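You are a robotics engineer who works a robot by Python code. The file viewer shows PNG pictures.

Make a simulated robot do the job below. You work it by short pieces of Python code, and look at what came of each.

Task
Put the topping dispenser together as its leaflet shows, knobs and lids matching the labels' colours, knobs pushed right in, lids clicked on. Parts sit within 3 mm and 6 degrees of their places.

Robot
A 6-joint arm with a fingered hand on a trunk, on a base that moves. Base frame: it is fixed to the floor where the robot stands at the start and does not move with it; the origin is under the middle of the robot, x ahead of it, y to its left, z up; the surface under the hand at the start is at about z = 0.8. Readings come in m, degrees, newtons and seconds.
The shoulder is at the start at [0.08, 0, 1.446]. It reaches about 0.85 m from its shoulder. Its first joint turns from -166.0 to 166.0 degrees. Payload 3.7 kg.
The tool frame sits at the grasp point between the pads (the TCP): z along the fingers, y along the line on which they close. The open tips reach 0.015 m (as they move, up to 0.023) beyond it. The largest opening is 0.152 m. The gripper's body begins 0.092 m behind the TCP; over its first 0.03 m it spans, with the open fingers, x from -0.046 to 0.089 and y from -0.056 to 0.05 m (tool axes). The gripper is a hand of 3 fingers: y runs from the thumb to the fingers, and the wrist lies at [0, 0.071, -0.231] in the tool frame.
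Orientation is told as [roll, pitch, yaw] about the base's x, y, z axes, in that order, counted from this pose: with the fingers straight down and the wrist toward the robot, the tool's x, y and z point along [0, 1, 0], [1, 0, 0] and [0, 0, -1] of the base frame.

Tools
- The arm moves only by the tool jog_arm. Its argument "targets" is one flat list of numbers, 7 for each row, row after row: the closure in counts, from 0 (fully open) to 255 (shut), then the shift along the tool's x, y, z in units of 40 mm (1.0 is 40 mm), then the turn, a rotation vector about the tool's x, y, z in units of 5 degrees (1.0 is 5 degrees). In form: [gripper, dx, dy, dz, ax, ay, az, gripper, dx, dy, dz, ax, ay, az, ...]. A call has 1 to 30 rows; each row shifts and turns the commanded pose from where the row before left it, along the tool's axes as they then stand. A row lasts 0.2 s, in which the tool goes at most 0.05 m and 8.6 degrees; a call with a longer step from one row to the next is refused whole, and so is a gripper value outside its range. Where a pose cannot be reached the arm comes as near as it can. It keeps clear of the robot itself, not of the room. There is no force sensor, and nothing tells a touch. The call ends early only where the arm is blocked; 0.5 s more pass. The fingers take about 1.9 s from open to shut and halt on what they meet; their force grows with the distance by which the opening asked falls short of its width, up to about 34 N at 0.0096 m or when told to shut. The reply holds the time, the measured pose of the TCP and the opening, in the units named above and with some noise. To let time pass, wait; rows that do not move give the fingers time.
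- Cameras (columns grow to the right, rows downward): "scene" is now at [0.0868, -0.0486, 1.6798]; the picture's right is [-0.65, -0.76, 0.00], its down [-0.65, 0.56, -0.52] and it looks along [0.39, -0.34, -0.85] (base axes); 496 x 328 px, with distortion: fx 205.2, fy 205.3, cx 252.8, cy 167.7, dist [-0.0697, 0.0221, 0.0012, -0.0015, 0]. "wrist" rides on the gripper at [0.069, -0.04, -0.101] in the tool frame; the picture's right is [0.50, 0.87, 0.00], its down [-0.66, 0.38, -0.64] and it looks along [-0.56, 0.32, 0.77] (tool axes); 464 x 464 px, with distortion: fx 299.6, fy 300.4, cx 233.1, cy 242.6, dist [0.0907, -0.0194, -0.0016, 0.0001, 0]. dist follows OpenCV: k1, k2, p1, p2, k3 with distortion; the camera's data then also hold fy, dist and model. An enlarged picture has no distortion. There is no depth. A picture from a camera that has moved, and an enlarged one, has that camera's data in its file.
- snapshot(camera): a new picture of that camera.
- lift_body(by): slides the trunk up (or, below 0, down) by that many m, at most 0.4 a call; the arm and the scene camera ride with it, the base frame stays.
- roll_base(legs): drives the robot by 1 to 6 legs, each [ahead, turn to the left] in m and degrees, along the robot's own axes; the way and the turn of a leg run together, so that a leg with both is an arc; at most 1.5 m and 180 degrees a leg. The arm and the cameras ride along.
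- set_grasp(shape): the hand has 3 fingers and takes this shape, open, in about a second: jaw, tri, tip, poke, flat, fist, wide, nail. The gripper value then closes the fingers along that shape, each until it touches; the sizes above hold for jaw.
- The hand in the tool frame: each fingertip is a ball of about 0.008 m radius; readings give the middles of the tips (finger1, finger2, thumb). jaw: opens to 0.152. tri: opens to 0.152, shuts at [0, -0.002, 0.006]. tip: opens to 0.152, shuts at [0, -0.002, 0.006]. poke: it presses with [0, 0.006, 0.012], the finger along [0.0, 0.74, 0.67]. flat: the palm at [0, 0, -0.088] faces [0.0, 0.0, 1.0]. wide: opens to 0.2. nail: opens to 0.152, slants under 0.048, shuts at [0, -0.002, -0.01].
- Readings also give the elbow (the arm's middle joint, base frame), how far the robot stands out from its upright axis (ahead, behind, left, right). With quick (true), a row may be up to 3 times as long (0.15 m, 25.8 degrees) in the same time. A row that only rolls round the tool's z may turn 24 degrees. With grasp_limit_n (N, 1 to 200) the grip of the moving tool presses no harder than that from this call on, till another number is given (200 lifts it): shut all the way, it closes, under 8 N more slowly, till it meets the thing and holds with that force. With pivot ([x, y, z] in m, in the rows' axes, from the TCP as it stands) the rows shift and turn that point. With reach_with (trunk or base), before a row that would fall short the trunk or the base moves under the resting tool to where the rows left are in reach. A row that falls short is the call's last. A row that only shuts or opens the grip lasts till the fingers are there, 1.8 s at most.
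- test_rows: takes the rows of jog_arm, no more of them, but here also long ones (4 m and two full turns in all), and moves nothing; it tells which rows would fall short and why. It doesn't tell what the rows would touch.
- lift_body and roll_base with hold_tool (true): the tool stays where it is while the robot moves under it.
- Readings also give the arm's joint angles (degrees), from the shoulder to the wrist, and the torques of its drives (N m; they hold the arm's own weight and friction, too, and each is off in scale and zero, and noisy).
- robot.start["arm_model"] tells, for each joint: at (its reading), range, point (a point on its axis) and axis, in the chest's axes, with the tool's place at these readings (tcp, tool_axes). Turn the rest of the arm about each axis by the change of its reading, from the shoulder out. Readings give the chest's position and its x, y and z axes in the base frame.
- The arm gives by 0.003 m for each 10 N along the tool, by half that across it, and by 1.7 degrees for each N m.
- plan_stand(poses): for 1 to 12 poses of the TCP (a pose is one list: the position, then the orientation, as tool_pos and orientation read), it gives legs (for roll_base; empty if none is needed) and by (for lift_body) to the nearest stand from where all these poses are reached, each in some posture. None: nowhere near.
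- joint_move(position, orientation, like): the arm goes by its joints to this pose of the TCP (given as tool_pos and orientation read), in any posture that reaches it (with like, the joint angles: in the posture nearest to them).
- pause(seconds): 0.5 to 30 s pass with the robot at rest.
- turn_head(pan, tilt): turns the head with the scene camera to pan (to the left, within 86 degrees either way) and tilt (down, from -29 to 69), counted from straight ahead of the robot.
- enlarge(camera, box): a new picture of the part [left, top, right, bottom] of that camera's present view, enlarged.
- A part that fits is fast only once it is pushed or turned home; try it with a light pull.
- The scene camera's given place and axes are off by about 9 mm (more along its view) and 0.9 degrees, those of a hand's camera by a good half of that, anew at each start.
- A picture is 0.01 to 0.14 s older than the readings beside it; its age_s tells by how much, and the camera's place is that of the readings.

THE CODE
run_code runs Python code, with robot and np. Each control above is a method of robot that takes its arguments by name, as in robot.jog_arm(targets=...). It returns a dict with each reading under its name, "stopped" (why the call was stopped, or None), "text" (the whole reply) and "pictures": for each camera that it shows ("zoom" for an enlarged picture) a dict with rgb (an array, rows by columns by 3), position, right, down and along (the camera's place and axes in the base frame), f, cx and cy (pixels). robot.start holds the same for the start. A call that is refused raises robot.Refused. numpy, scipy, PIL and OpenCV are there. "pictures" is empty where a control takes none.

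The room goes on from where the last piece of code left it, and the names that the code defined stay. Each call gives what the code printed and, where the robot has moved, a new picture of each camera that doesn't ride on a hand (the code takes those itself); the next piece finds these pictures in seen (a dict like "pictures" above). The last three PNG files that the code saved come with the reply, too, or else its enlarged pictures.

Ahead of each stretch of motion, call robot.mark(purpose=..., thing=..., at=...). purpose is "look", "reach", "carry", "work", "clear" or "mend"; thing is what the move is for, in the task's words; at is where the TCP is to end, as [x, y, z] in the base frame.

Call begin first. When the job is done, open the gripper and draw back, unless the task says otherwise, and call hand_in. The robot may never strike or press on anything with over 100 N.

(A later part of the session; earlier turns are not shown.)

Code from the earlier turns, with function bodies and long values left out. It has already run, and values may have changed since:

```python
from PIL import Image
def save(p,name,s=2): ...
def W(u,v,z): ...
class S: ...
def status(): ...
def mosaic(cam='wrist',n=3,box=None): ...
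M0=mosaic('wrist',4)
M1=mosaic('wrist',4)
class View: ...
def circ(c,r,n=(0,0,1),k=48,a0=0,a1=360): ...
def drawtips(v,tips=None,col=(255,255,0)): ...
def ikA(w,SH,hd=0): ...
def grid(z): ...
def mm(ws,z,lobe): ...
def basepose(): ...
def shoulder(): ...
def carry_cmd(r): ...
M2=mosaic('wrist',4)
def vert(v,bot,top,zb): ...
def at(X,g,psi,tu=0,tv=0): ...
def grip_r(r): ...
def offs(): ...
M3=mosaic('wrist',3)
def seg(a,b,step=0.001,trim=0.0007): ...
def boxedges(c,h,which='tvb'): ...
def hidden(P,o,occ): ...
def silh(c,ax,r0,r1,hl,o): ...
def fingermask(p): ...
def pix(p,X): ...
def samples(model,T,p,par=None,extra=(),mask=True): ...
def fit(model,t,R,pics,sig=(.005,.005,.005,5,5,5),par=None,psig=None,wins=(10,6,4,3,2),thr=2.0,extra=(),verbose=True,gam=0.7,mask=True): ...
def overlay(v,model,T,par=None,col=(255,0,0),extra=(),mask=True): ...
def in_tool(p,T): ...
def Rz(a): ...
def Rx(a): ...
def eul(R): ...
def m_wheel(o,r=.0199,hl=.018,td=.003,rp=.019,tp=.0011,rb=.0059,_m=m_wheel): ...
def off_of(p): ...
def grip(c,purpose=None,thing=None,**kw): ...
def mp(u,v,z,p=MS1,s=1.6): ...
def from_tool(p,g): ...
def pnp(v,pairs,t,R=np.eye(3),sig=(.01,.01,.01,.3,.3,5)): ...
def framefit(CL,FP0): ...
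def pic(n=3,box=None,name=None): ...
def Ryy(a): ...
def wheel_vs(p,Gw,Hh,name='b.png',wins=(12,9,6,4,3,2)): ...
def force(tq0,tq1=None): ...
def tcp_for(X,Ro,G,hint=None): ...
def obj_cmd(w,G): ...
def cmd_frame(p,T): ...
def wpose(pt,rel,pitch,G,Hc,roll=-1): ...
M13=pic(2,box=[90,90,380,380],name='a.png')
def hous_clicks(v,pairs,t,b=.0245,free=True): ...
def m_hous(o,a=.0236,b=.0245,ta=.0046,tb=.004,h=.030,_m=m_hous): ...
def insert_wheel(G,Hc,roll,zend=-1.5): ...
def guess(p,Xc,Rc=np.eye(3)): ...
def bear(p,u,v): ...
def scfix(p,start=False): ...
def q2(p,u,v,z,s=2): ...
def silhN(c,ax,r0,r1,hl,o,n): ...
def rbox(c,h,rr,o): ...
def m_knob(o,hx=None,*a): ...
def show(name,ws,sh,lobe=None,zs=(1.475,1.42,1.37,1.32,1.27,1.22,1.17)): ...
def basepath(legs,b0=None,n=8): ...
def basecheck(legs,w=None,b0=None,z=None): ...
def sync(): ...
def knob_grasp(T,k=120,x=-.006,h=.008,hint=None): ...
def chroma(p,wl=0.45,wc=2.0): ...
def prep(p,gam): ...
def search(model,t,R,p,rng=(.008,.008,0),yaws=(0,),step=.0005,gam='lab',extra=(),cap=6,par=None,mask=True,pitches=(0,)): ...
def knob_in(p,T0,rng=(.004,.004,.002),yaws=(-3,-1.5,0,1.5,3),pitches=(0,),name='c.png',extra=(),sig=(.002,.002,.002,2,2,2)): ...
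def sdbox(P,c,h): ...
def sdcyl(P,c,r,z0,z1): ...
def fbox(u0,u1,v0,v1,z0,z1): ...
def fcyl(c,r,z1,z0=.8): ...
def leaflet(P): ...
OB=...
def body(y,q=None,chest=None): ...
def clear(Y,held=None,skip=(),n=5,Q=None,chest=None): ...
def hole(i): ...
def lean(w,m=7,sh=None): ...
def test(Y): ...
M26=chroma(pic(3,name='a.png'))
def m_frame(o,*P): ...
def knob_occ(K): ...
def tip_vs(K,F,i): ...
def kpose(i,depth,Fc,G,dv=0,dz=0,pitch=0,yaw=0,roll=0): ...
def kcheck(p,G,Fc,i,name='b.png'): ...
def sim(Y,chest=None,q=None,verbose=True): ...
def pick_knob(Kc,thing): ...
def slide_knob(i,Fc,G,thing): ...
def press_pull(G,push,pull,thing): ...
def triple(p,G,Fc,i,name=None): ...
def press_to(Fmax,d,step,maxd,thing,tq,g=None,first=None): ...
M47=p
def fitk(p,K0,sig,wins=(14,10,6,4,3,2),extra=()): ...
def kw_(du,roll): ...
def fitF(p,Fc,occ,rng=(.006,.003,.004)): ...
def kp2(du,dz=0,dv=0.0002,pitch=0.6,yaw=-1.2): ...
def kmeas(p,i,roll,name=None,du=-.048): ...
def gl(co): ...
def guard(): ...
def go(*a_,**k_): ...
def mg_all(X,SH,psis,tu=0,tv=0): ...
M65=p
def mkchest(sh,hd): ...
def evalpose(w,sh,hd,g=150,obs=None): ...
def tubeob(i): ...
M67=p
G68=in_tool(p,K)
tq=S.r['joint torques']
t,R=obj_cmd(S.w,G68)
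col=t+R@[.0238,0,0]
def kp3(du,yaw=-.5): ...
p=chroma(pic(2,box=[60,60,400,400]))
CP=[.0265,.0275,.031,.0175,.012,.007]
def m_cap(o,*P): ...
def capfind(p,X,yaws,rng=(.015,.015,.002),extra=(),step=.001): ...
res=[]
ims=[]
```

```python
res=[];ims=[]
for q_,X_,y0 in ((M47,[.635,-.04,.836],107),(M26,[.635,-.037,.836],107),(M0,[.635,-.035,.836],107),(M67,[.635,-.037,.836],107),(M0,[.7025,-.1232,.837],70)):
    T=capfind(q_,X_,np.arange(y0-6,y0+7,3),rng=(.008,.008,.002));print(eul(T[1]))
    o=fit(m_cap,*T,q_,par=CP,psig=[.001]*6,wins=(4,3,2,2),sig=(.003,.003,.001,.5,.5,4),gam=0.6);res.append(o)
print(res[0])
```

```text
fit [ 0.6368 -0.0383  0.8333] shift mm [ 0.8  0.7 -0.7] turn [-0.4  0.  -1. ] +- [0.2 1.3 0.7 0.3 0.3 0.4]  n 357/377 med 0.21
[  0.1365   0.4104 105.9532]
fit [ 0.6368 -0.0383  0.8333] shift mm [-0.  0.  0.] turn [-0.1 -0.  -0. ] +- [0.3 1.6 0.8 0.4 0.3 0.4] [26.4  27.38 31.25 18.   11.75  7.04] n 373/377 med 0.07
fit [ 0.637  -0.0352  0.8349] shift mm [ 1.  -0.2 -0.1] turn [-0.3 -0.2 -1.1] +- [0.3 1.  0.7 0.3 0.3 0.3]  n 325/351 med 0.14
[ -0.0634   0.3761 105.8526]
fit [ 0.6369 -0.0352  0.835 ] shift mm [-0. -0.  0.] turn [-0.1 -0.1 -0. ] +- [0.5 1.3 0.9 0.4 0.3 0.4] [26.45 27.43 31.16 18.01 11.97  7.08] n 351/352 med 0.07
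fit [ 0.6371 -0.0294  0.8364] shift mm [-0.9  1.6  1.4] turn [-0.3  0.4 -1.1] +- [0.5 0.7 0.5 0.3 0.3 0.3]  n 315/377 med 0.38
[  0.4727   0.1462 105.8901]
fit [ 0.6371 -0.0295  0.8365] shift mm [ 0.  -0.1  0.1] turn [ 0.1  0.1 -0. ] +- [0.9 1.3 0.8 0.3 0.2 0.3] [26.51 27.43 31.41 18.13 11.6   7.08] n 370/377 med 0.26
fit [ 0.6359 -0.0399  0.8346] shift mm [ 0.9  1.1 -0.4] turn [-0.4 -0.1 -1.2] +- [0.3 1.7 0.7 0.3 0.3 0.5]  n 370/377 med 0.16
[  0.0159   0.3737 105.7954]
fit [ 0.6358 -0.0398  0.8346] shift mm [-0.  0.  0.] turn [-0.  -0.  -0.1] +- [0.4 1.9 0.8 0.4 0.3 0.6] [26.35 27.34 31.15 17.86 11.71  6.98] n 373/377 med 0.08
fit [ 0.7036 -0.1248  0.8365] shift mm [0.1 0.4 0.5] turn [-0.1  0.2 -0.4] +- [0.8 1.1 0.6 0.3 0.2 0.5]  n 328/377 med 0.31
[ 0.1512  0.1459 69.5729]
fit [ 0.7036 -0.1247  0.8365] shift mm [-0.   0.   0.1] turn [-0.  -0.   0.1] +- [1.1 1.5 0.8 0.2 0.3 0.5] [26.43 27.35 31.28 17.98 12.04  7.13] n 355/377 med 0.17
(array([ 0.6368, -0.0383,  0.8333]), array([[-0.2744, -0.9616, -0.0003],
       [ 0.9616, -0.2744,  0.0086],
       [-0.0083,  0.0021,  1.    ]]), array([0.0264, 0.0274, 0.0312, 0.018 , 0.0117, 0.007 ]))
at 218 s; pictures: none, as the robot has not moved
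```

```python
CP=[.0264,.0274,.0312,.018,.0118,.007]
C1=(np.array([.637,-.035,.8355]),Rz(105.9));C2=(np.array([.7036,-.1248,.8355]),Rz(69.6))
ps=scfix(mosaic('scene',2,[140,175,250,250]));MS4=ps
View(ps,np.array([.77,-.56,.83]),0.42,size=1200,gamma=0.7).save('a.png')
T=capfind(ps,[.80,-.629,.8355],np.arange(0,180,6),rng=(.015,.015,0),step=.0015);print(eul(T[1]))
overlay(View(ps,T[0]-[0,0,.012],0.12,size=700,gamma=0.6),m_cap,T).save('b.png')
```

```text
fit [ 0.7935 -0.6265  0.8373] shift mm [-0.5 -0.5  1.8] turn [-0.  -0.4 -1.4] +- [0.9 0.5 1.8 0.5 0.5 0.5]  n 289/377 med 0.63
[-0.3966  0.0027 88.5846]
at 218 s; pictures: a.png, b.png
```

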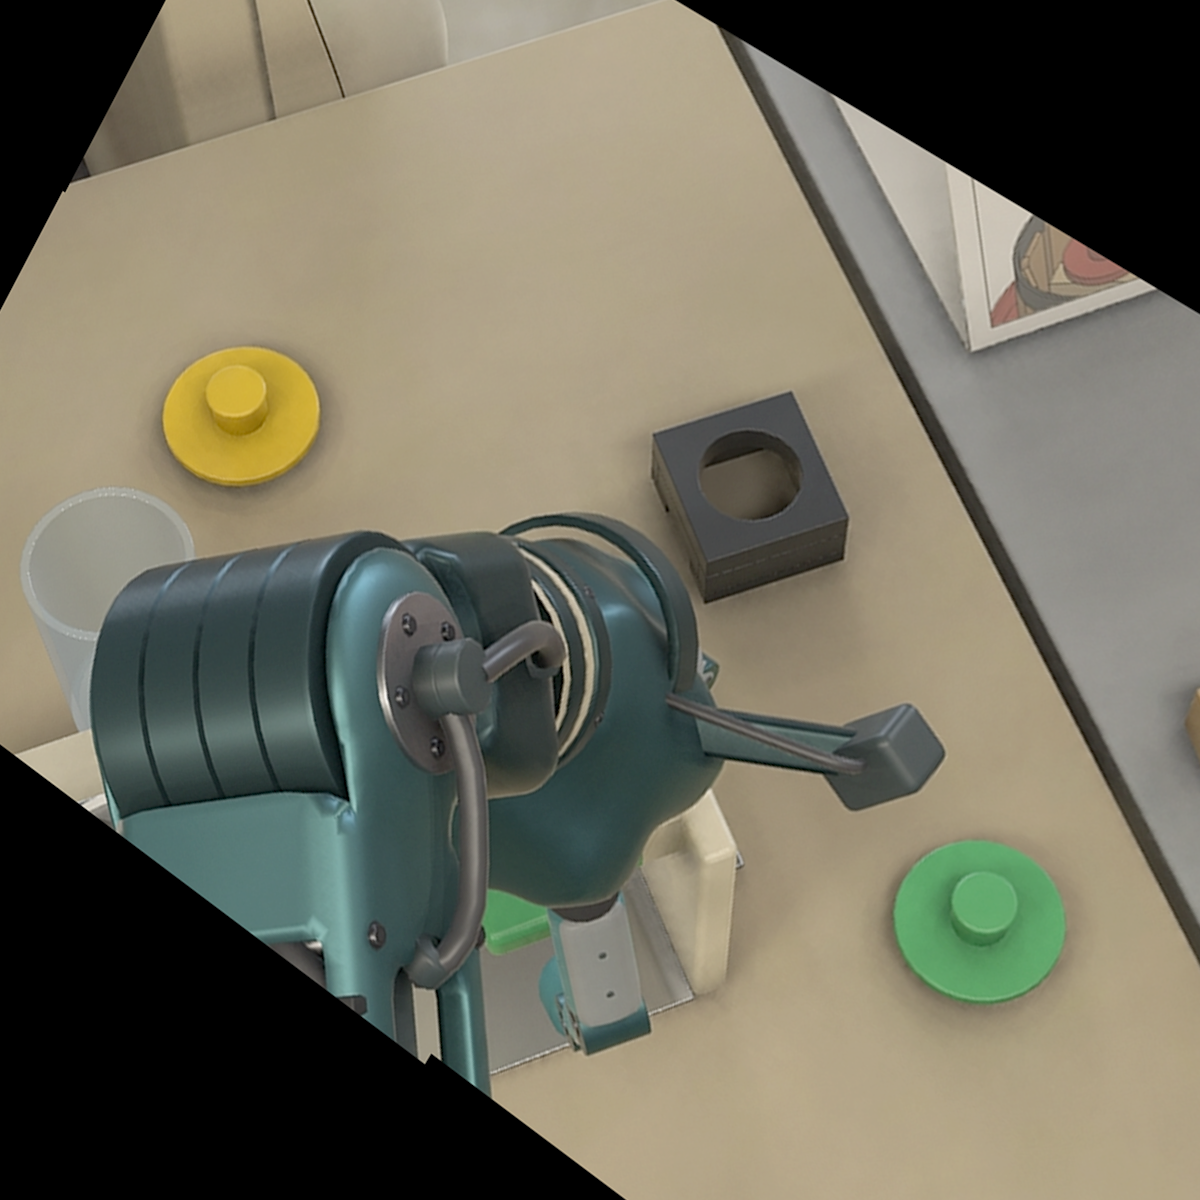

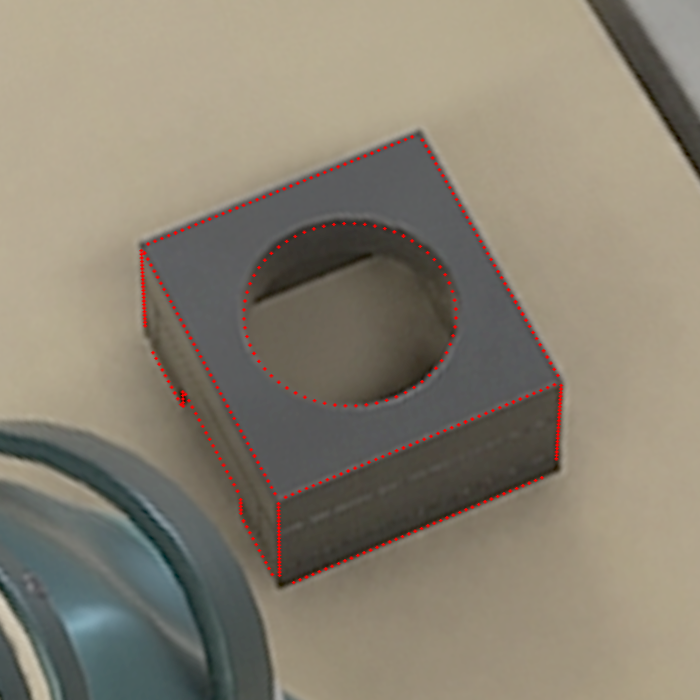

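```python
CR=(np.array([.795,-.627,.8355]),Rz(88.6))
View(M65,np.array([.905,-.471,.815]),0.085,size=1000,gamma=0.8).save('a.png')
EZ=np.array([0,0,1.])
LP=[.030,.0045,.0108,.016]
def m_lid(o,*P):
    r,td,rk,hk=P if P else LP
    # origin: middle of the disc's top
    cs=[circ([0,0,0],r,k=96),circ([0,0,-td],r,k=96),circ([0,0,hk],rk,k=48),circ([0,0,0],rk,k=48)]+silhN([0,0,hk/2],EZ,rk,rk,hk/2,o,12)
    return cs,[('cyl',np.array([0,0,-td/2]),EZ,r,td/2),('cyl',np.array([0,0,hk/2]),EZ,rk,hk/2)]
p=M65;prep(p,'lab')
T=search(m_lid,np.array([.905,-.471,.813]),np.eye(3),p,(.008,.008,.003),step=.001)
o=fit(m_lid,*T,p,par=LP,psig=[.002]*4,wins=(10,8,6,4,3,2),sig=(.003,.003,.0005,.3,.3,.01),gam='lab');print(o)
overlay(View(p,o[0],0.085,size=1000,gamma=0.8),m_lid,o[:2],par=o[2]).save('b.png')
```

```text
fit [ 0.9029 -0.4668  0.81  ] shift mm [-0.1 -0.8 -0. ] turn [-0.1  0.   0. ] +- [0.2 0.6 0.5 0.3 0.2 0. ] [29.01  4.03 10.11 16.55] n 197/230 med 0.35
(array([ 0.9029, -0.4668,  0.81  ]), array([[ 1.    , -0.    ,  0.0001],
       [-0.    ,  1.    ,  0.0018],
       [-0.0001, -0.0018,  1.    ]]), array([0.029 , 0.004 , 0.0101, 0.0165]))
at 218 s; pictures: a.png, b.png
```

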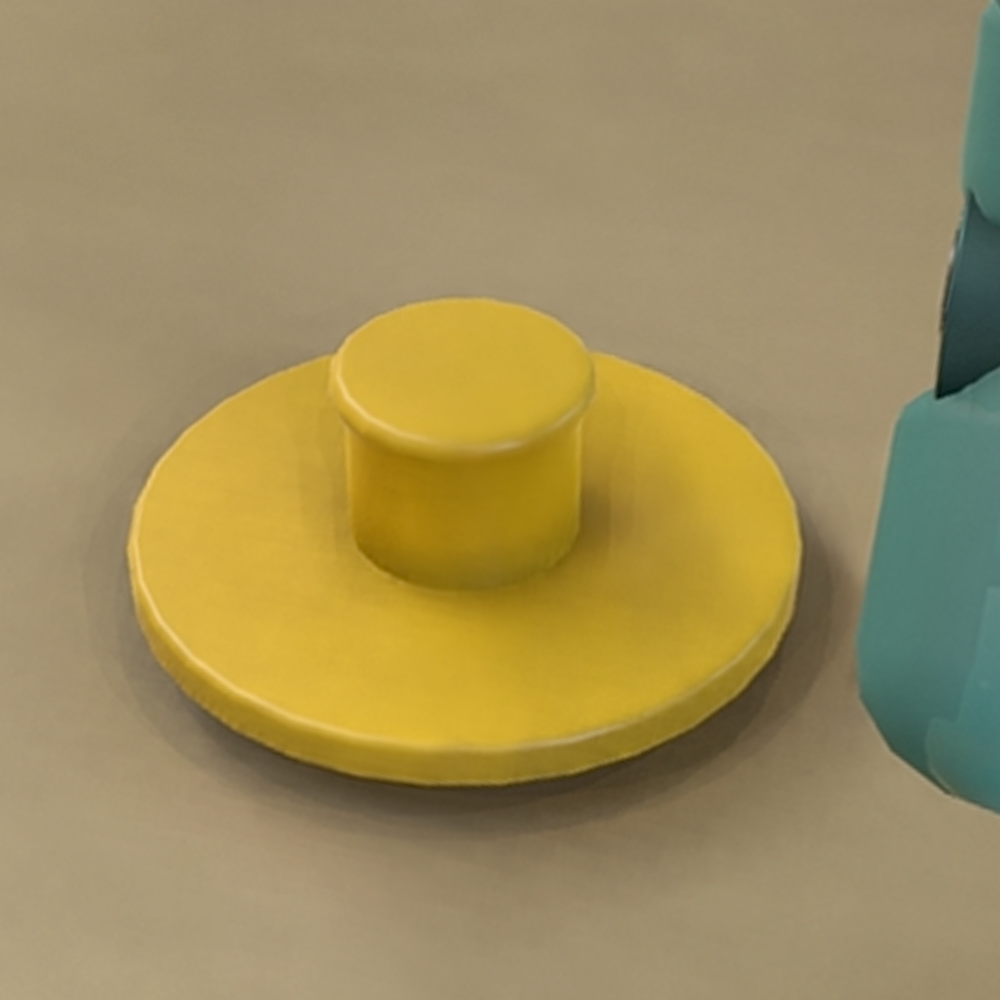

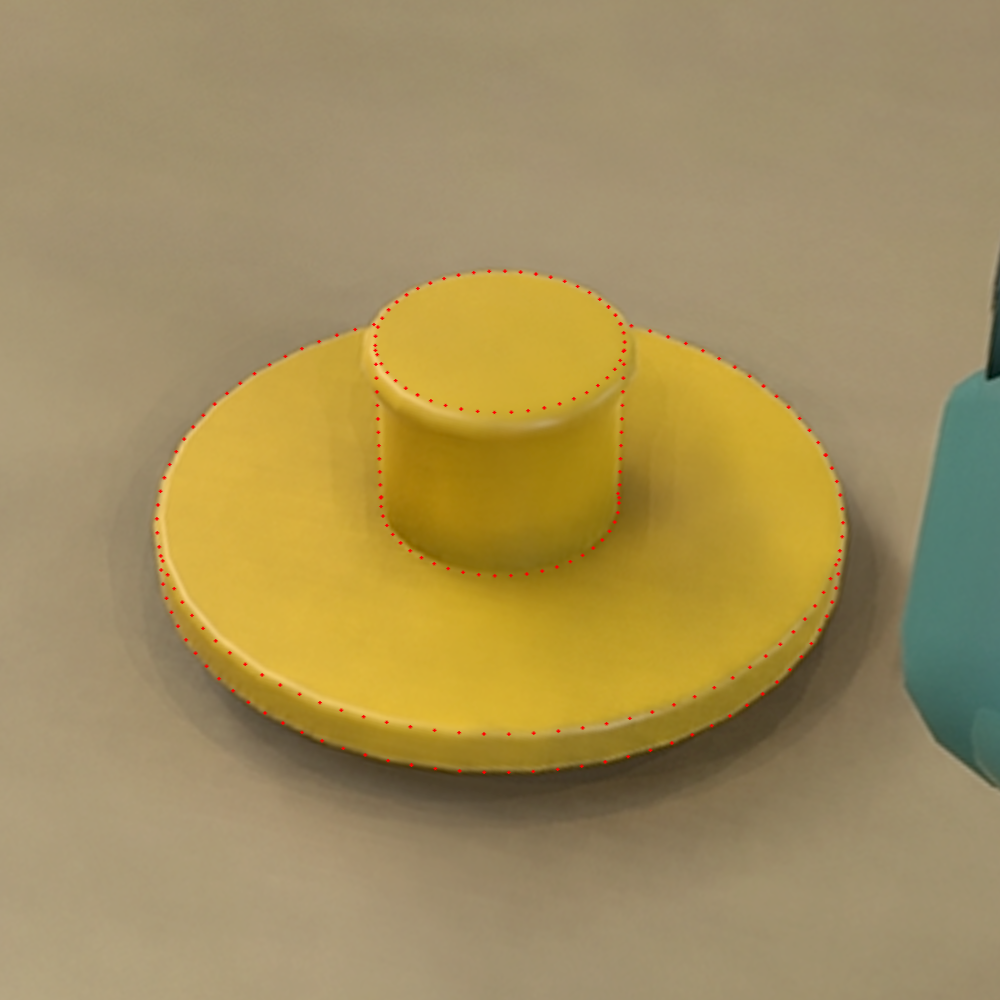

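```python
def m_lid(o,*P):
    r,td,rk,hk=P if P else LP
    cs=[circ([0,0,-.0003],r,k=96),circ([0,0,-td],r,k=96),circ([0,0,hk-.0011],rk+.0009,k=48),circ([0,0,0],rk,k=48)]+silhN([0,0,hk/2-.001],EZ,rk,rk,hk/2-.002,o,12)
    return cs,[('cyl',np.array([0,0,-td/2]),EZ,r,td/2),('cyl',np.array([0,0,hk/2]),EZ,rk,hk/2),('cyl',np.array([0,0,hk-.0011]),EZ,rk+.0009,.0008)]
LP=[.0284,.004,.0099,.016]
OB['k2']=fbox(.621,.658,-.505,-.469,.935,.950)
sh=shoulder();hd=basepose()[2]
def chk(name,w,z,g=170):
    m,ex,d,q=evalpose(w,[sh[0],sh[1],z],hd,g);print(name,z,'margin %.0f elbow x %.2f armclear %.3f'%(m,ex,d),q.round())
for z in (1.33,1.31,1.29): chk('lid',[.902,-.470,.829,135,0,0],z)
chk('lid pre top',[.902,-.470,.865+1.4734-1.31,135,0,0],1.4734)
for z in (1.39,1.375,1.36):
    chk('CR',[.795,-.627,.832,88.6,0,0],z);chk('drop',[.53,-.50,.829,105,0,0],z);chk('over',[.68,-.585,.96,110,0,0],z)
chk('h0',[.6817,-.2772,.975,180,0,0],1.4734);chk('h0',[.6817,-.2772,1.02,180,0,0],1.4734);chk('h0',[.6817,-.2772,1.0,150,0,0],1.4734)
for z in (1.39,1.36,1.33,1.3): chk('CR f2',[.795,-.627,.832,58.6,0,0],z)
```

```text
lid 1.33 margin 16 elbow x 0.32 armclear 0.065 [ -26.   45.   -0.   40.  -28.  -55. -133.]
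lid 1.31 margin 25 elbow x 0.32 armclear 0.064 [ -26.   44.   -0.   47.  -26.  -60. -136.]
lid 1.29 margin 34 elbow x 0.32 armclear 0.047 [ -26.   44.   -0.   52.  -25.  -64. -138.]
lid pre top 1.4734 margin 32 elbow x 0.32 armclear 0.131 [ -26.   44.   -0.   56.  -25.  -67. -140.]
CR 1.39 margin 1 elbow x 0.36 armclear 0.067 [-10.  49.  -0.  20. -44. -59. -93.]
drop 1.39 margin 31 elbow x 0.02 armclear 0.064 [  -8.  -17.   -0.  116.  -31.  -73. -128.]
over 1.39 margin 23 elbow x 0.21 armclear 0.133 [  -6.   17.   -0.  108.  -25.  -92. -146.]
CR 1.375 margin 9 elbow x 0.34 armclear 0.067 [ -10.   44.   -0.   33.  -41.  -66. -100.]
drop 1.375 margin 28 elbow x 0.02 armclear 0.064 [  -8.  -17.   -0.  119.  -30.  -76. -130.]
over 1.375 margin 20 elbow x 0.22 armclear 0.132 [  -6.   18.   -0.  109.  -26.  -95. -148.]
CR 1.36 margin 17 elbow x 0.33 armclear 0.067 [ -10.   42.   -0.   41.  -39.  -70. -103.]
drop 1.36 margin 25 elbow x 0.02 armclear 0.064 [  -8.  -16.   -0.  122.  -30.  -79. -132.]
over 1.36 margin 18 elbow x 0.22 armclear 0.122 [  -6.   19.   -0.  111.  -26.  -97. -149.]
h0 1.4734 margin 5 elbow x 0.10 armclear 0.140 [ -48.   -0.    0.  114.   -9.  -75. -167.]
h0 1.4734 margin 4 elbow x 0.11 armclear 0.185 [ -48.    3.    0.  121.   -9.  -85. -168.]
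h0 1.4734 margin 25 elbow x 0.12 armclear 0.165 [ -54.    4.    0.  114.  -29.  -90. -138.]
CR f2 1.39 margin -30 elbow x 0.37 armclear 0.074 [-10.  53.  -0.  13. -41. -77. -69.]
CR f2 1.36 margin -15 elbow x 0.38 armclear 0.074 [-10.  56.  -0.  13. -41. -79. -71.]
CR f2 1.33 margin -1 elbow x 0.38 armclear 0.074 [-10.  58.  -0.  13. -40. -81. -72.]
CR f2 1.3 margin 11 elbow x 0.36 armclear 0.074 [-10.  51.  -0.  36. -40. -92. -82.]
at 218 s; pictures: none, as the robot has not moved
```

```python
T0=1.4734
for z in (.975,1.02):
    chk('h1',[.6817,-.3822,z,150,0,0],T0);chk('h0',[.6817,-.2772,z,120,0,0],T0);chk('h2',[.6817,-.4872,z,90,0,0],T0);chk('h1',[.6817,-.3822,z,120,0,0],T0)
chk('C2',[.7036,-.1248,.832,189.6,0,0],T0);chk('C1',[.637,-.035,.832,195.9,0,0],T0)
for z in (1.30,1.29):
    chk('CR f2',[.795,-.627,.832,58.6,0,0],z);chk('drop',[.53,-.50,.829,105,0,0],z);chk('drop',[.55,-.53,.86,105,0,0],z);chk('over',[.68,-.595,.95,115,0,0],z);chk('over',[.60,-.58,.92,110,0,0],z)
w=S.w.copy()
wp=[np.r_[w+[-.004,0,.02,0,0,0],172,.02],np.r_[w+[0.0,0,.055,2,0,0],175,.04],np.r_[0.77,-0.48,1.035,128,0,0,185,.05],np.r_[0.9015,-0.470,.862+.175,135,0,0,188,.05]]
Y=go(wp,'reach','yellow lid',dry=True);clear(Y,skip=('k2',))
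```

```text
h1 1.4734 margin 20 elbow x 0.11 armclear 0.140 [ -34.   -0.   -0.  114.  -19.  -78. -152.]
h0 1.4734 margin 13 elbow x 0.13 armclear 0.140 [ -56.    8.    0.  103.  -41. -102. -110.]
h2 1.4734 margin 16 elbow x 0.17 armclear 0.140 [ -22.   11.   -0.  100.  -40.  -99. -112.]
h1 1.4734 margin 22 elbow x 0.13 armclear 0.140 [ -38.    4.    0.  109.  -36.  -93. -124.]
h1 1.4734 margin 16 elbow x 0.12 armclear 0.185 [ -34.    3.   -0.  121.  -19.  -88. -156.]
h0 1.4734 margin 6 elbow x 0.13 armclear 0.185 [ -56.   11.    0.  110.  -42. -109. -116.]
h2 1.4734 margin 9 elbow x 0.18 armclear 0.185 [ -22.   13.   -0.  107.  -41. -106. -118.]
h1 1.4734 margin 15 elbow x 0.14 armclear 0.185 [ -38.    7.    0.  116.  -36. -100. -129.]
C2 1.4734 margin 29 elbow x 0.12 armclear 0.073 [ -69.   14.    0.   64.  -24.  -43. -143.]
C1 1.4734 margin 42 elbow x 0.09 armclear 0.095 [ -85.   16.    0.   61.  -30.  -47. -130.]
CR f2 1.3 margin 11 elbow x 0.36 armclear 0.074 [-10.  51.  -0.  36. -40. -92. -82.]
drop 1.3 margin 14 elbow x 0.03 armclear 0.064 [  -8.  -13.   -0.  133.  -29.  -91. -139.]
drop 1.3 margin 14 elbow x 0.08 armclear 0.067 [  -4.   -5.   -0.  133.  -27.  -96. -146.]
over 1.3 margin 11 elbow x 0.25 armclear 0.081 [  -4.   24.   -0.  116.  -22. -104. -158.]
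over 1.3 margin 10 elbow x 0.18 armclear 0.107 [   1.   11.   -0.  129.  -23. -105. -157.]
CR f2 1.29 margin 15 elbow x 0.36 armclear 0.069 [-10.  50.  -0.  40. -40. -95. -84.]
drop 1.29 margin 12 elbow x 0.04 armclear 0.064 [  -8.  -13.   -0.  135.  -29.  -93. -140.]
drop 1.29 margin 12 elbow x 0.09 armclear 0.067 [  -4.   -4.   -0.  135.  -27.  -99. -147.]
over 1.29 margin 9 elbow x 0.26 armclear 0.074 [  -4.   25.   -0.  116.  -22. -106. -158.]
over 1.29 margin 8 elbow x 0.19 armclear 0.100 [   1.   13.   -0.  130.  -23. -107. -158.]
rows 10 ikerr 0.0000 margins [138.  63.  28. 137.  25.  27.] maxstep [ 2.  8. 14.  1.  6.  3.] elbow minz 1.13 qend [ -26.   44.   57.  -24.  -69. -141.]
elbow x min 0.096
clear: ['h2/finger 3@0', 'top/finger 15@0', 'h1/finger 24@0', 'wallR/finger 24@0', 'k1/finger 36@0']
at 218 s; pictures: none, as the robot has not moved
```

```python
go(wp,'reach','yellow lid')
robot.mark(purpose='reach',thing='yellow lid',at=[float(x) for x in W(.9015,-.470,.862)])
r=robot.lift_body(by=-0.175);carry_cmd(r);status()
p=chroma(pic(3));M72=p
T=search(m_lid,np.array([.9015,-.471,.814]),np.eye(3),p,(.008,.008,.004),step=.001)
o=fit(m_lid,*T,[p,chroma(M65)],par=LP,psig=[.001]*4,wins=(8,6,4,3,2),sig=(.003,.003,.003,.3,.3,.01),gam='lab');print(o[0],o[2])
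drawtips(overlay(View(p,o[0],0.12,size=1000,gamma=0.8),m_lid,o[:2],par=o[2])).save('b.png')
```

```text
rows 10 ikerr 0.0000 margins [138.  63.  28. 137.  25.  27.] maxstep [ 2.  8. 14.  1.  6.  3.] elbow minz 1.13 qend [ -26.   44.   57.  -24.  -69. -141.]
elbow x min 0.096
cmd [  0.9015  -0.47     1.037  135.       0.       0.    ] meas-cmd mm/deg [ 3.9  2.1 -1.  -0.1  0.1 -0.1] width 0.0398 q [ -26.    44.8   55.   -24.9  -68.  -140. ] 
tips [[0.0243, 0.0139, 0.0054], [-0.0256, 0.0136, 0.0059], [0.0001, -0.0279, 0.0056]] chest [ 0.2653 -0.3012  1.4739] tq [-0.07, 13.86, 1.41, 6.57, -0.59, 0.75, 0.03] out [0.697, 0.268, 0.304, 0.304]
cmd [  0.9019  -0.4694   0.862  135.      -0.0043  -0.0032] meas-cmd mm/deg [ 4.2  1.6 -1.2 -0.1 -0.1 -0.1] width 0.0398 q [ -26.    44.8   54.8  -24.9  -67.9 -140. ] 
tips [[0.0243, 0.0139, 0.0054], [-0.0256, 0.0136, 0.0059], [0.0001, -0.0279, 0.0056]] chest [ 0.2658 -0.3006  1.2989] tq [0.86, 14.09, 1.89, 6.46, -0.68, 0.92, 0.13] out [0.697, 0.268, 0.304, 0.304]
fit [ 0.9007 -0.4673  0.8113] shift mm [ 0.2  0.7 -1.7] turn [-0.   0.1  0. ] +- [0.1 0.3 0.4 0.3 0.3 0. ] [28.98  3.8   9.88 16.06] n 201/369 med 0.38
[ 0.9007 -0.4673  0.8113] [0.029  0.0038 0.0099 0.0161]
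at 223 s; pictures: scene, b.png
```

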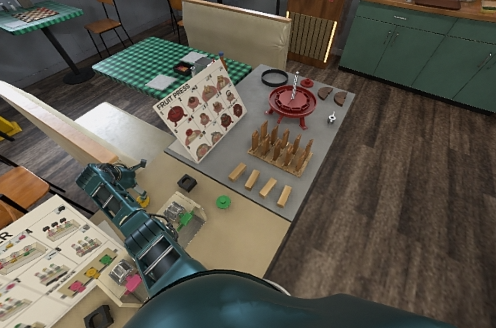

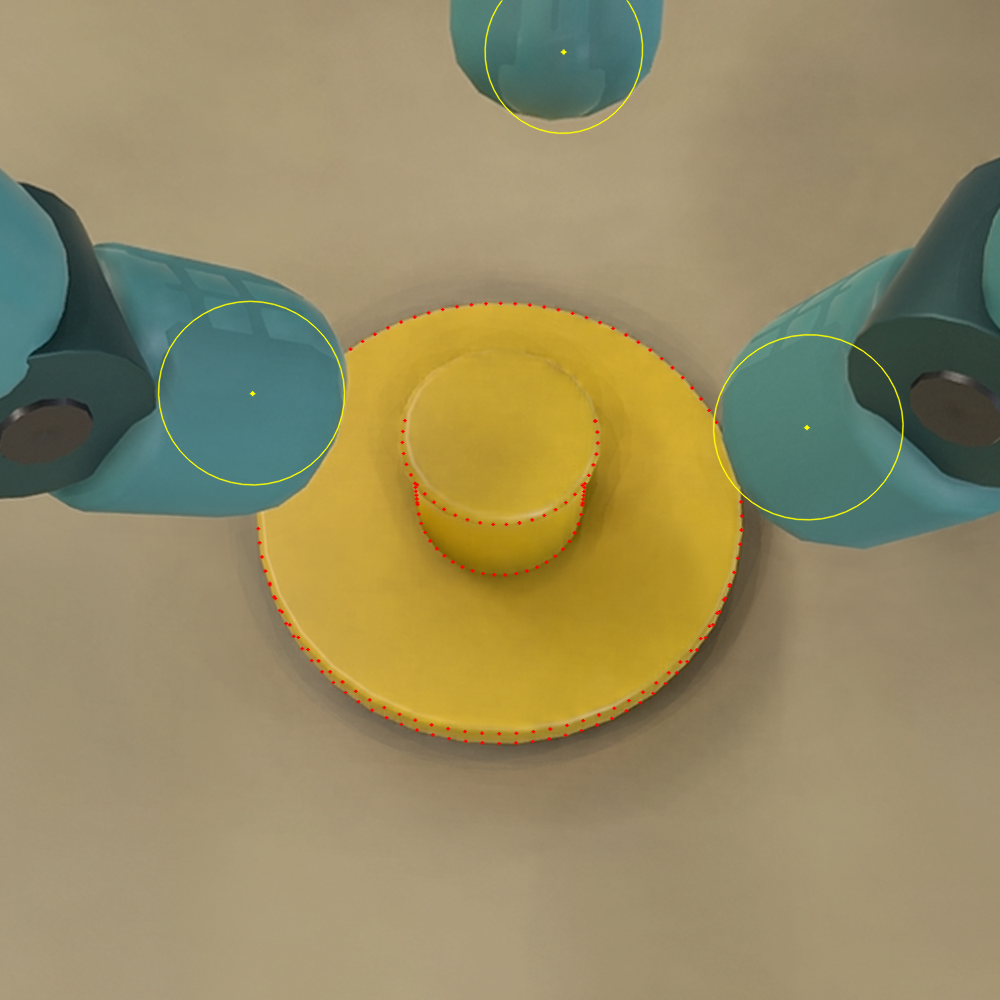

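```python
def fitlid(p,T,rng=(.004,.004,.003),sig=(.002,.002,.002,.4,.4,.01),extra=()):
    if p.get('gam')!='lab': chroma(p)
    T=search(m_lid,T[0],T[1],p,rng,step=.0007,extra=extra)
    return fit(m_lid,*T,p,wins=(6,4,3,2),sig=sig,gam='lab',extra=extra)
LP=[.0286,.0039,.0098,.016]
T=fitlid(p,o[:2]);Lc=cmd_frame(p,T);print(Lc[0])
g=np.r_[Lc[0]+[0,0,.0175],S.w[3],0,0]
go([np.r_[g+[0,0,.012,0,0,0],190,.015],np.r_[g,194,.01]],'reach','yellow lid',blend=.4)
p=chroma(pic(3,box=[90,60,410,380]));M73=p
T=fitlid(p,guess(p,*Lc));print('in tool',in_tool(p,T)[0])
o=fit(m_lid,*T,[p,chroma(M72)],par=LP,psig=[.001]*4,wins=(8,6,4,3,2),sig=(.003,.003,.003,.3,.3,.01),gam='lab');print(o[0],o[2])
drawtips(overlay(View(p,T[0],0.1,size=900,gamma=0.8),m_lid,T)).save('b.png')
```

```text
fit [ 0.9005 -0.4683  0.8133] shift mm [ 0.3  0.2 -0.6] turn [-0.1  0.1  0. ] +- [0.1 0.2 0.4 0.3 0.3 0. ]  n 162/181 med 0.33
[ 0.8984 -0.4695  0.8146]
rows 4 ikerr 0.0000 margins [138.  81.  51. 139.  47.  32.] maxstep [0. 1. 2. 0. 2. 1.] elbow minz 1.07 qend [ -26.   43.   53.  -25.  -64. -138.]
elbow x min 0.312
cmd [  0.8984  -0.4695   0.8321 135.       0.       0.    ] meas-cmd mm/deg [ 4.5  0.1 -2.5 -0.  -0.3 -0.1] width 0.0355 q [ -25.8   44.3   49.1  -26.   -62.3 -137.3] 
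tips [[0.0228, 0.0126, 0.0058], [-0.0228, 0.0132, 0.0066], [-0.0003, -0.0266, 0.0065]] chest [ 0.2658 -0.3006  1.2989] tq [0.18, 14.41, 1.79, 7.15, -0.69, 0.8, 0.06] out [0.694, 0.268, 0.304, 0.304]
fit [ 0.9007 -0.4696  0.8135] shift mm [ 0.3 -0.1  0.2] turn [-0.1 -0.2  0. ] +- [0.1 0.2 0.3 0.3 0.3 0. ]  n 136/162 med 0.47
in tool [-0.0009  0.0012  0.0161]
fit [ 0.9008 -0.4689  0.8125] shift mm [ 0.1  0.7 -1. ] turn [-0.1 -0.1  0. ] +- [0.1 0.6 1.  0.3 0.2 0. ] [28.86  3.96  9.92 16.11] n 206/343 med 0.48
[ 0.9008 -0.4689  0.8125] [0.0289 0.004  0.0099 0.0161]
at 224 s; pictures: scene, b.png
```

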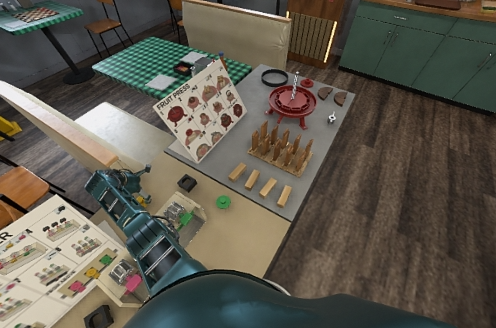

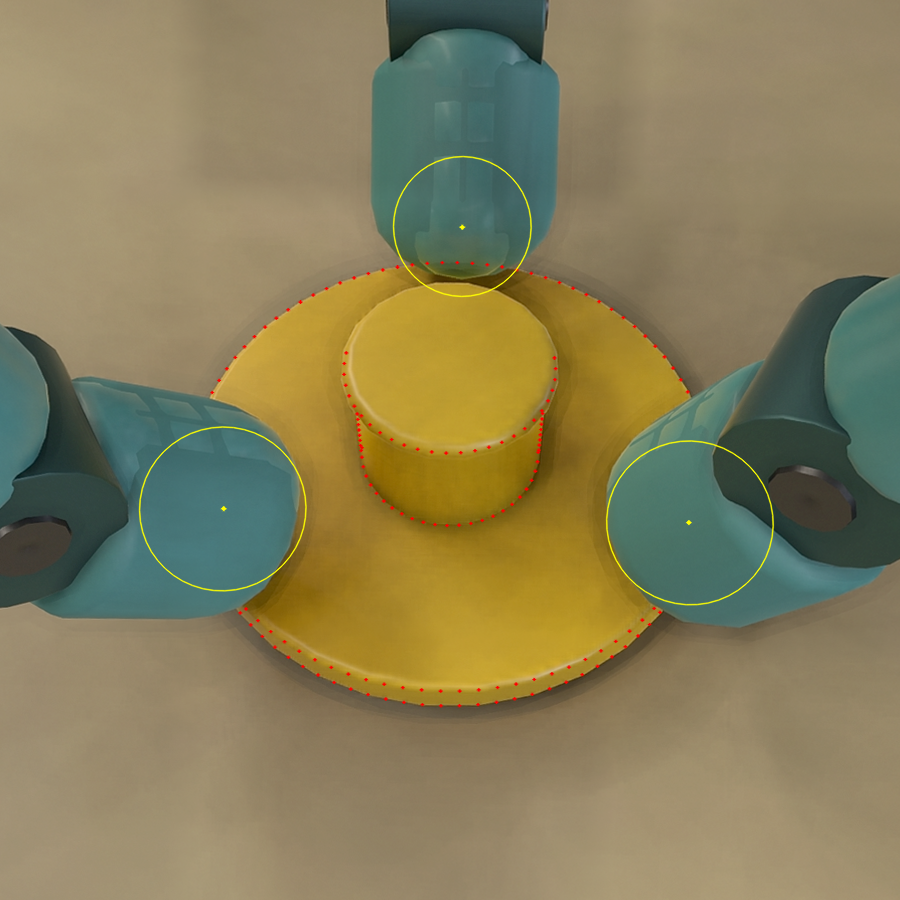

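```python
grip(234,grasp_limit_n=10)
p=chroma(pic(3,box=[90,60,410,380]));M74=p
T=fitlid(p,T,sig=(.002,.002,.002,2,2,.01));GL=in_tool(p,T);print('in tool',GL[0],eul(T[1]))
drawtips(overlay(View(p,T[0],0.1,size=900,gamma=0.8),m_lid,T)).save('b.png')
HL=[(0,0,-.003,.007)]+[(.023*np.cos(a_),.023*np.sin(a_),-.003,.007) for a_ in np.radians(np.arange(0,360,30))]
OB['tray']=fbox(.42,.555,-.42,-.10,.8,.82)
w=S.w.copy();zl=w[2]
wp=[np.r_[w+[0,0,.03,0,0,0],234,.025],np.r_[0.84,-0.53,0.92,128,0,0,234,.05],np.r_[0.72,-0.595,0.955,118,0,0,234,.05],np.r_[0.61,-0.59,0.93,110,0,0,234,.05],np.r_[0.535,-0.51,0.865,105,0,0,234,.04],np.r_[0.53,-0.502,zl+.006,105,0,0,234,.015]]
Y=go(wp,'carry','yellow lid',dry=True);clear(Y,held=(GL,HL),skip=('lidY','table'),n=8)
```

```text
cmd [  0.8984  -0.4695   0.8321 135.       0.       0.    ] meas-cmd mm/deg [ 4.6  0.  -2.2 -0.  -0.1 -0.1] width 0.0224 q [ -25.8   44.3   49.2  -26.   -62.3 -137.3] 
tips [[0.0155, 0.0087, 0.0055], [-0.0146, 0.0081, 0.0048], [-0.0003, -0.0172, 0.0053]] chest [ 0.266  -0.3006  1.2989] tq [-0.18, 14.77, 1.9, 6.16, -0.57, 0.81, 0.08] out [0.689, 0.268, 0.304, 0.304]
fit [ 0.9006 -0.4714  0.8153] shift mm [ 0.4  0.1 -0.8] turn [ 1.1  1.1 -0. ] +- [0.1 0.2 0.4 0.4 0.5 0. ]  n 91/118 med 0.33
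in tool [0.0006 0.0003 0.0146] [ 0.7362  1.1468 -0.0086]
rows 16 ikerr 0.0000 margins [138.  53.  10. 135.  10.  14.] maxstep [ 4.  7. 10.  2.  7.  4.] elbow minz 0.96 qend [  -8.  -13.  135.  -29.  -93. -141.]
elbow x min 0.041
clear: ['k2/finger -5@11', 'wallR/finger 4@10', 'back/held 7@6', 'top/held 7@6', 'wallR/held 7@6', 'h2/finger 12@10', 'top/finger 15@10', 'back/finger 17@6']
at 225 s; pictures: scene, b.png
```

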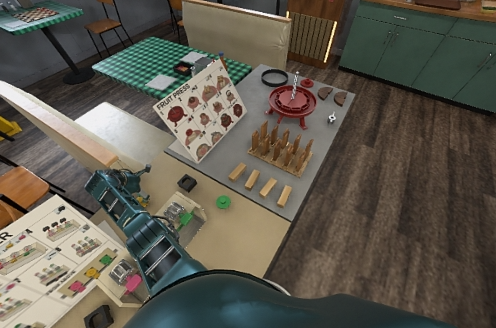

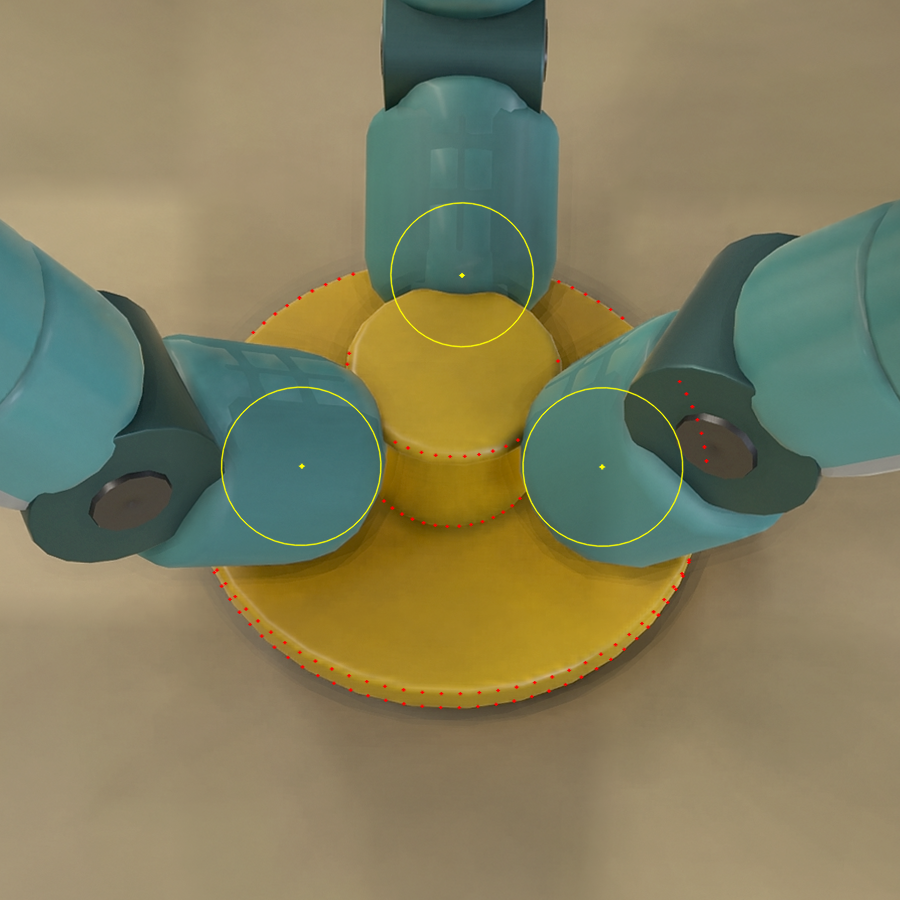

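```python
OB['leaf2']=fbox(.79,.95,-1.1,-.735,.8,1.1)
wp=[np.r_[w+[0,0,.03,0,0,0],234,.025],np.r_[0.84,-0.55,0.935,128,0,0,234,.05],np.r_[0.72,-0.615,0.96,116,0,0,234,.05],np.r_[0.59,-0.625,0.93,106,0,0,234,.05],np.r_[0.525,-0.56,0.88,102,0,0,234,.045],np.r_[0.52,-0.515,zl+.018,102,0,0,234,.03],np.r_[0.52,-0.512,zl+.003,102,0,0,234,.01]]
Y=go(wp,'carry','yellow lid',dry=True);clear(Y,held=(GL,HL),skip=('lidY','table'),n=8)
```

```text
rows 17 ikerr 0.0000 margins [138.  53.  10. 135.  11.  13.] maxstep [4. 8. 9. 2. 7. 5.] elbow minz 0.96 qend [  -4.  -13.  135.  -29.  -92. -140.]
elbow x min 0.037
clear: ['back/held 23@6', 'wallR/held 23@6', 'top/held 23@6', 'wallR/finger 30@11', 'k2/finger 33@12', 'back/finger 35@6', 'top/finger 35@6', 'tubeR/palm 43@0']
at 225 s; pictures: none, as the robot has not moved
```

```python
go(wp,'carry','yellow lid')
p=chroma(pic(3));M75=p
T=fitlid(p,from_tool(p,GL),sig=(.002,.002,.002,2,2,.01));print('in tool',in_tool(p,T)[0],eul(T[1]),offs())
save(p['rgb'][::-1,::-1],'a.png',0.8)
```

```text
rows 17 ikerr 0.0000 margins [138.  53.  10. 135.  11.  13.] maxstep [4. 8. 9. 2. 7. 5.] elbow minz 0.96 qend [  -4.  -13.  135.  -29.  -92. -140.]
elbow x min 0.037
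cmd [  0.52    -0.512    0.8351 102.       0.       0.    ] meas-cmd mm/deg [ 2.   1.7 -1.7 -0.1 -0.3  0.1] width 0.0223 q [  -5.4  -12.5  133.8  -29.4  -92.7 -139.6] 
tips [[0.0155, 0.0087, 0.0055], [-0.0146, 0.0081, 0.0048], [-0.0003, -0.0172, 0.0053]] chest [ 0.2657 -0.3006  1.2989] tq [0.16, 2.36, 1.93, 5.73, -0.54, 0.79, 0.02] out [0.385, 0.268, 0.304, 0.304]
fit [ 0.5204 -0.5125  0.819 ] shift mm [-0.   0.3 -0.2] turn [ 0.2 -0.4 -0. ] +- [0.2 0.2 0.4 0.6 0.6 0. ]  n 98/122 med 0.22
in tool [0.0005 0.0001 0.015 ] [  1.0277   1.109  -33.0076] (array([ 0.001 , -0.0005, -0.0011]), array([ 0.0293,  0.4117, -0.0522]))
at 229 s; pictures: scene, a.png
```

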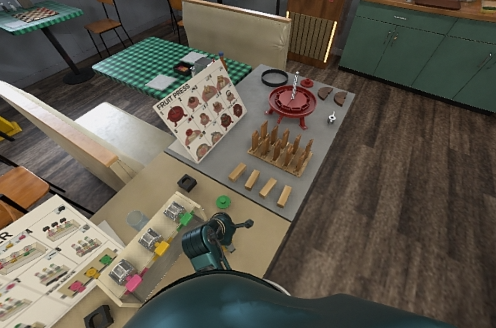

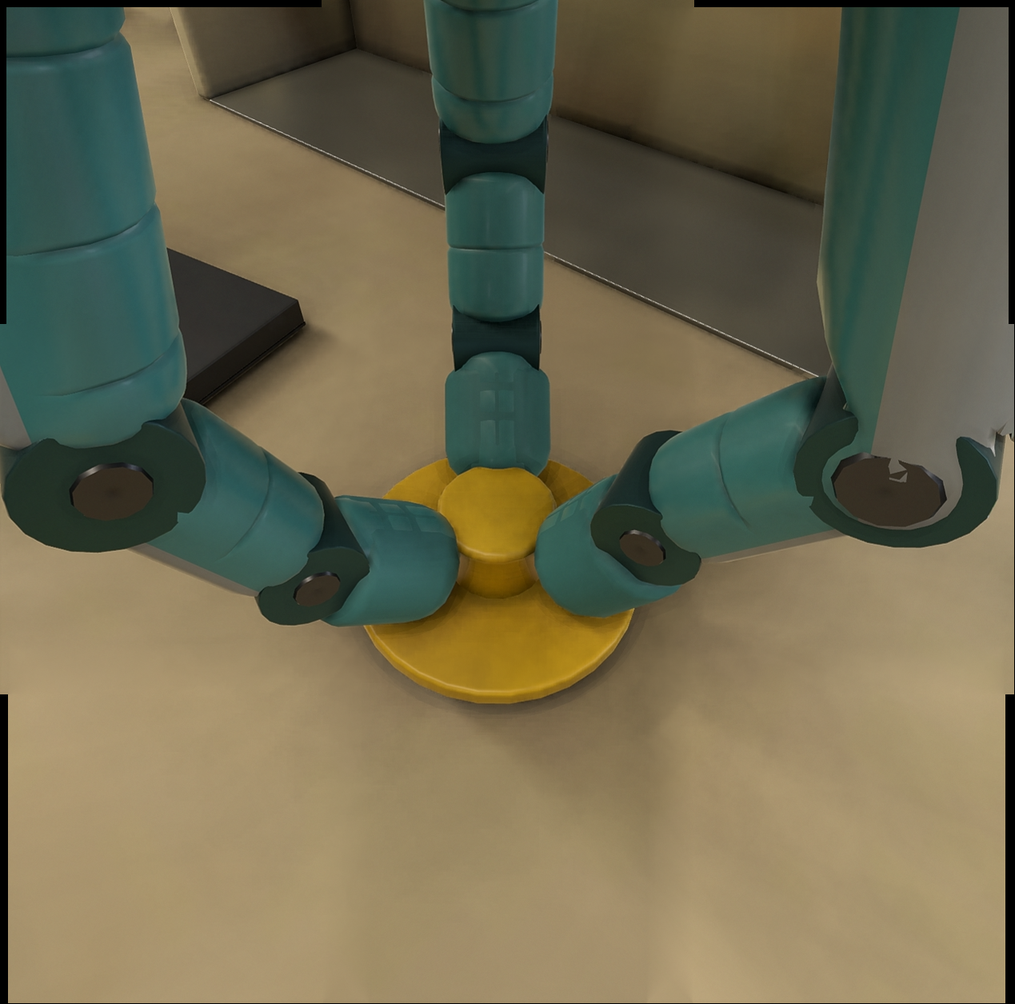

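```python
w=S.w.copy()
go([np.r_[w+[0,0,-.0045,0,0,0],234,.004]],'carry','yellow lid')
grip(200,'clear','yellow lid')
LY=(np.array([.5204,-.5125,.8138]),np.eye(3));OB['lidY']=fcyl([.5204,-.5125],.029,.83)
def cap_grasp(T,psi_hint,perp,sh_=.003,depth=.009):
    """perp: finger (60 f1,-60 f2,180 thumb) that stands square to a face"""
    y=eul(T[1])[2];psi=y-perp;psi+=90*np.round((psi_hint-psi)/90)
    a_=np.radians(psi+perp)
    return np.r_[T[0]+[sh_*np.cos(a_),sh_*np.sin(a_),-depth+.006],psi,0,0]
g=cap_grasp(CR,58,-60);print(g)
w=S.w.copy()
wp=[np.r_[w+[0,0,.028,0,0,0],195,.025],np.r_[0.535,-0.58,0.895,98,0,0,170,.05],np.r_[0.62,-0.645,0.915,92,3,-3,135,.05],np.r_[0.73,-0.645,0.90,76,2,-2,118,.05],np.r_[g+[0,0,.042,0,0,0],116,.04]]
Y=go(wp,'reach','cap',dry=True);clear(Y,skip=('lidY','table'),n=8)
```

```text
rows 4 ikerr 0.0000 margins [160.  53.  13. 135.  23.  32.] maxstep [0. 0. 0. 0. 0. 0.] elbow minz 0.96 qend [  -4.  -13.  134.  -29.  -91. -140.]
elbow x min 0.036
cmd [  0.52    -0.512    0.8306 102.       0.       0.    ] meas-cmd mm/deg [ 5.1  1.2 -1.8 -0.1 -0.3  0.1] width 0.0223 q [  -5.5  -12.7  132.8  -29.3  -91.7 -139. ] 
tips [[0.0155, 0.0087, 0.0055], [-0.0146, 0.0081, 0.0048], [-0.0003, -0.0172, 0.0053]] chest [ 0.2658 -0.3007  1.2989] tq [-0.12, 1.24, 1.71, 5.52, -0.59, 0.74, -0.07] out [0.386, 0.268, 0.304, 0.304]
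cmd [  0.52    -0.512    0.8306 102.       0.       0.    ] meas-cmd mm/deg [ 5.   1.3 -1.8 -0.1 -0.3  0.1] width 0.0323 q [  -5.5  -12.7  132.8  -29.3  -91.7 -139. ] 
tips [[0.0209, 0.0121, 0.0059], [-0.0216, 0.0121, 0.0057], [-0.0003, -0.025, 0.0059]] chest [ 0.2657 -0.3007  1.2989] tq [0.32, 1.8, 1.85, 6.01, -0.65, 0.8, 0.09] out [0.388, 0.268, 0.304, 0.304]
[ 0.798  -0.6271  0.8325 58.6     0.      0.    ]
rows 12 ikerr 0.0000 margins [154.  53.  10. 123.  13.  22.] maxstep [ 5.  8. 14.  4.  4. 11.] elbow minz 0.96 qend [ -10.   50.   46.  -40. -100.  -89.]
elbow x min 0.036
clear: ['back/finger 7@11', 'top/finger 7@11', 'wallR/finger 7@11', 'capR/finger 24@12', 'k2/finger 28@4', 'leaf2/finger 42@12', 'k2/palm 51@0', 'h2/finger 52@5']
at 232 s; pictures: scene
```

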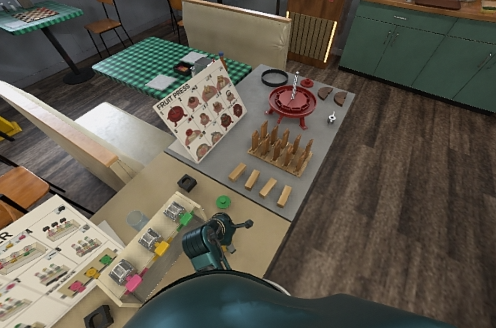

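```python
wp[3]=np.r_[0.745,-0.66,0.905,76,2,-2,124,.05];wp[4]=np.r_[g+[0.002,-.004,.04,0,0,0],120,.03]
Y=go(wp,'reach','cap',dry=True);clear(Y,skip=('lidY','table'),n=5)
clear(np.array([np.r_[g+[0,0,dz,0,0,0],120] for dz in (.04,.02,0)]),skip=('capR',),Q=np.array([ikA(g+[0,0,dz,0,0,0],shoulder()[None],basepose()[2])[0][0] for dz in (.04,.02,0)]))
go(wp,'reach','cap')
p=pic(3);M76=p
T=capfind(p,CR[0],np.arange(84,94,2),rng=(.01,.01,.003),step=.001);print(eul(T[1]))
drawtips(overlay(View(p,T[0]-[0,0,.012],0.16,size=1000,gamma=0.6),m_cap,T)).save('b.png')
```

```text
rows 12 ikerr 0.0000 margins [154.  53.  10. 123.  13.  22.] maxstep [ 5.  8. 14.  4.  4. 12.] elbow minz 0.96 qend [-10.  52.  44. -40. -99. -88.]
elbow x min 0.036
clear: ['back/finger 14@11', 'top/finger 14@11', 'wallR/finger 14@11', 'capR/finger 22@12', 'k2/finger 30@4']
clear: ['back/finger 12@0', 'wallR/finger 12@0', 'top/finger 12@0', 'table/finger 13@2', 'leaf2/finger 42@0']
rows 12 ikerr 0.0000 margins [154.  53.  10. 123.  13.  22.] maxstep [ 5.  8. 14.  4.  4. 12.] elbow minz 0.96 qend [-10.  52.  44. -40. -99. -88.]
elbow x min 0.036
cmd [ 0.8    -0.6311  0.8725 58.6     0.      0.    ] meas-cmd mm/deg [ 2.1  0.3 -0.4  0.1 -0.1 -0.2] width 0.0791 q [-10.1  52.4  41.5 -40.3 -97.9 -86.6] 
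tips [[0.0427, 0.0237, 0.0068], [-0.0414, 0.0235, 0.0071], [-0.0003, -0.048, 0.0062]] chest [ 0.2657 -0.3006  1.2989] tq [0.29, 15.39, 1.51, 5.35, -0.7, 0.26, 0.04] out [0.702, 0.268, 0.304, 0.304]
fit [ 0.7959 -0.6277  0.8364] shift mm [-0.1  0.3 -0.1] turn [-0.1  0.6  0.5] +- [0.1 0.1 0.2 0.4 0.2 0.2]  n 251/309 med 0.32
[ 0.5786  0.1396 88.4907]
at 234 s; pictures: scene, b.png
```

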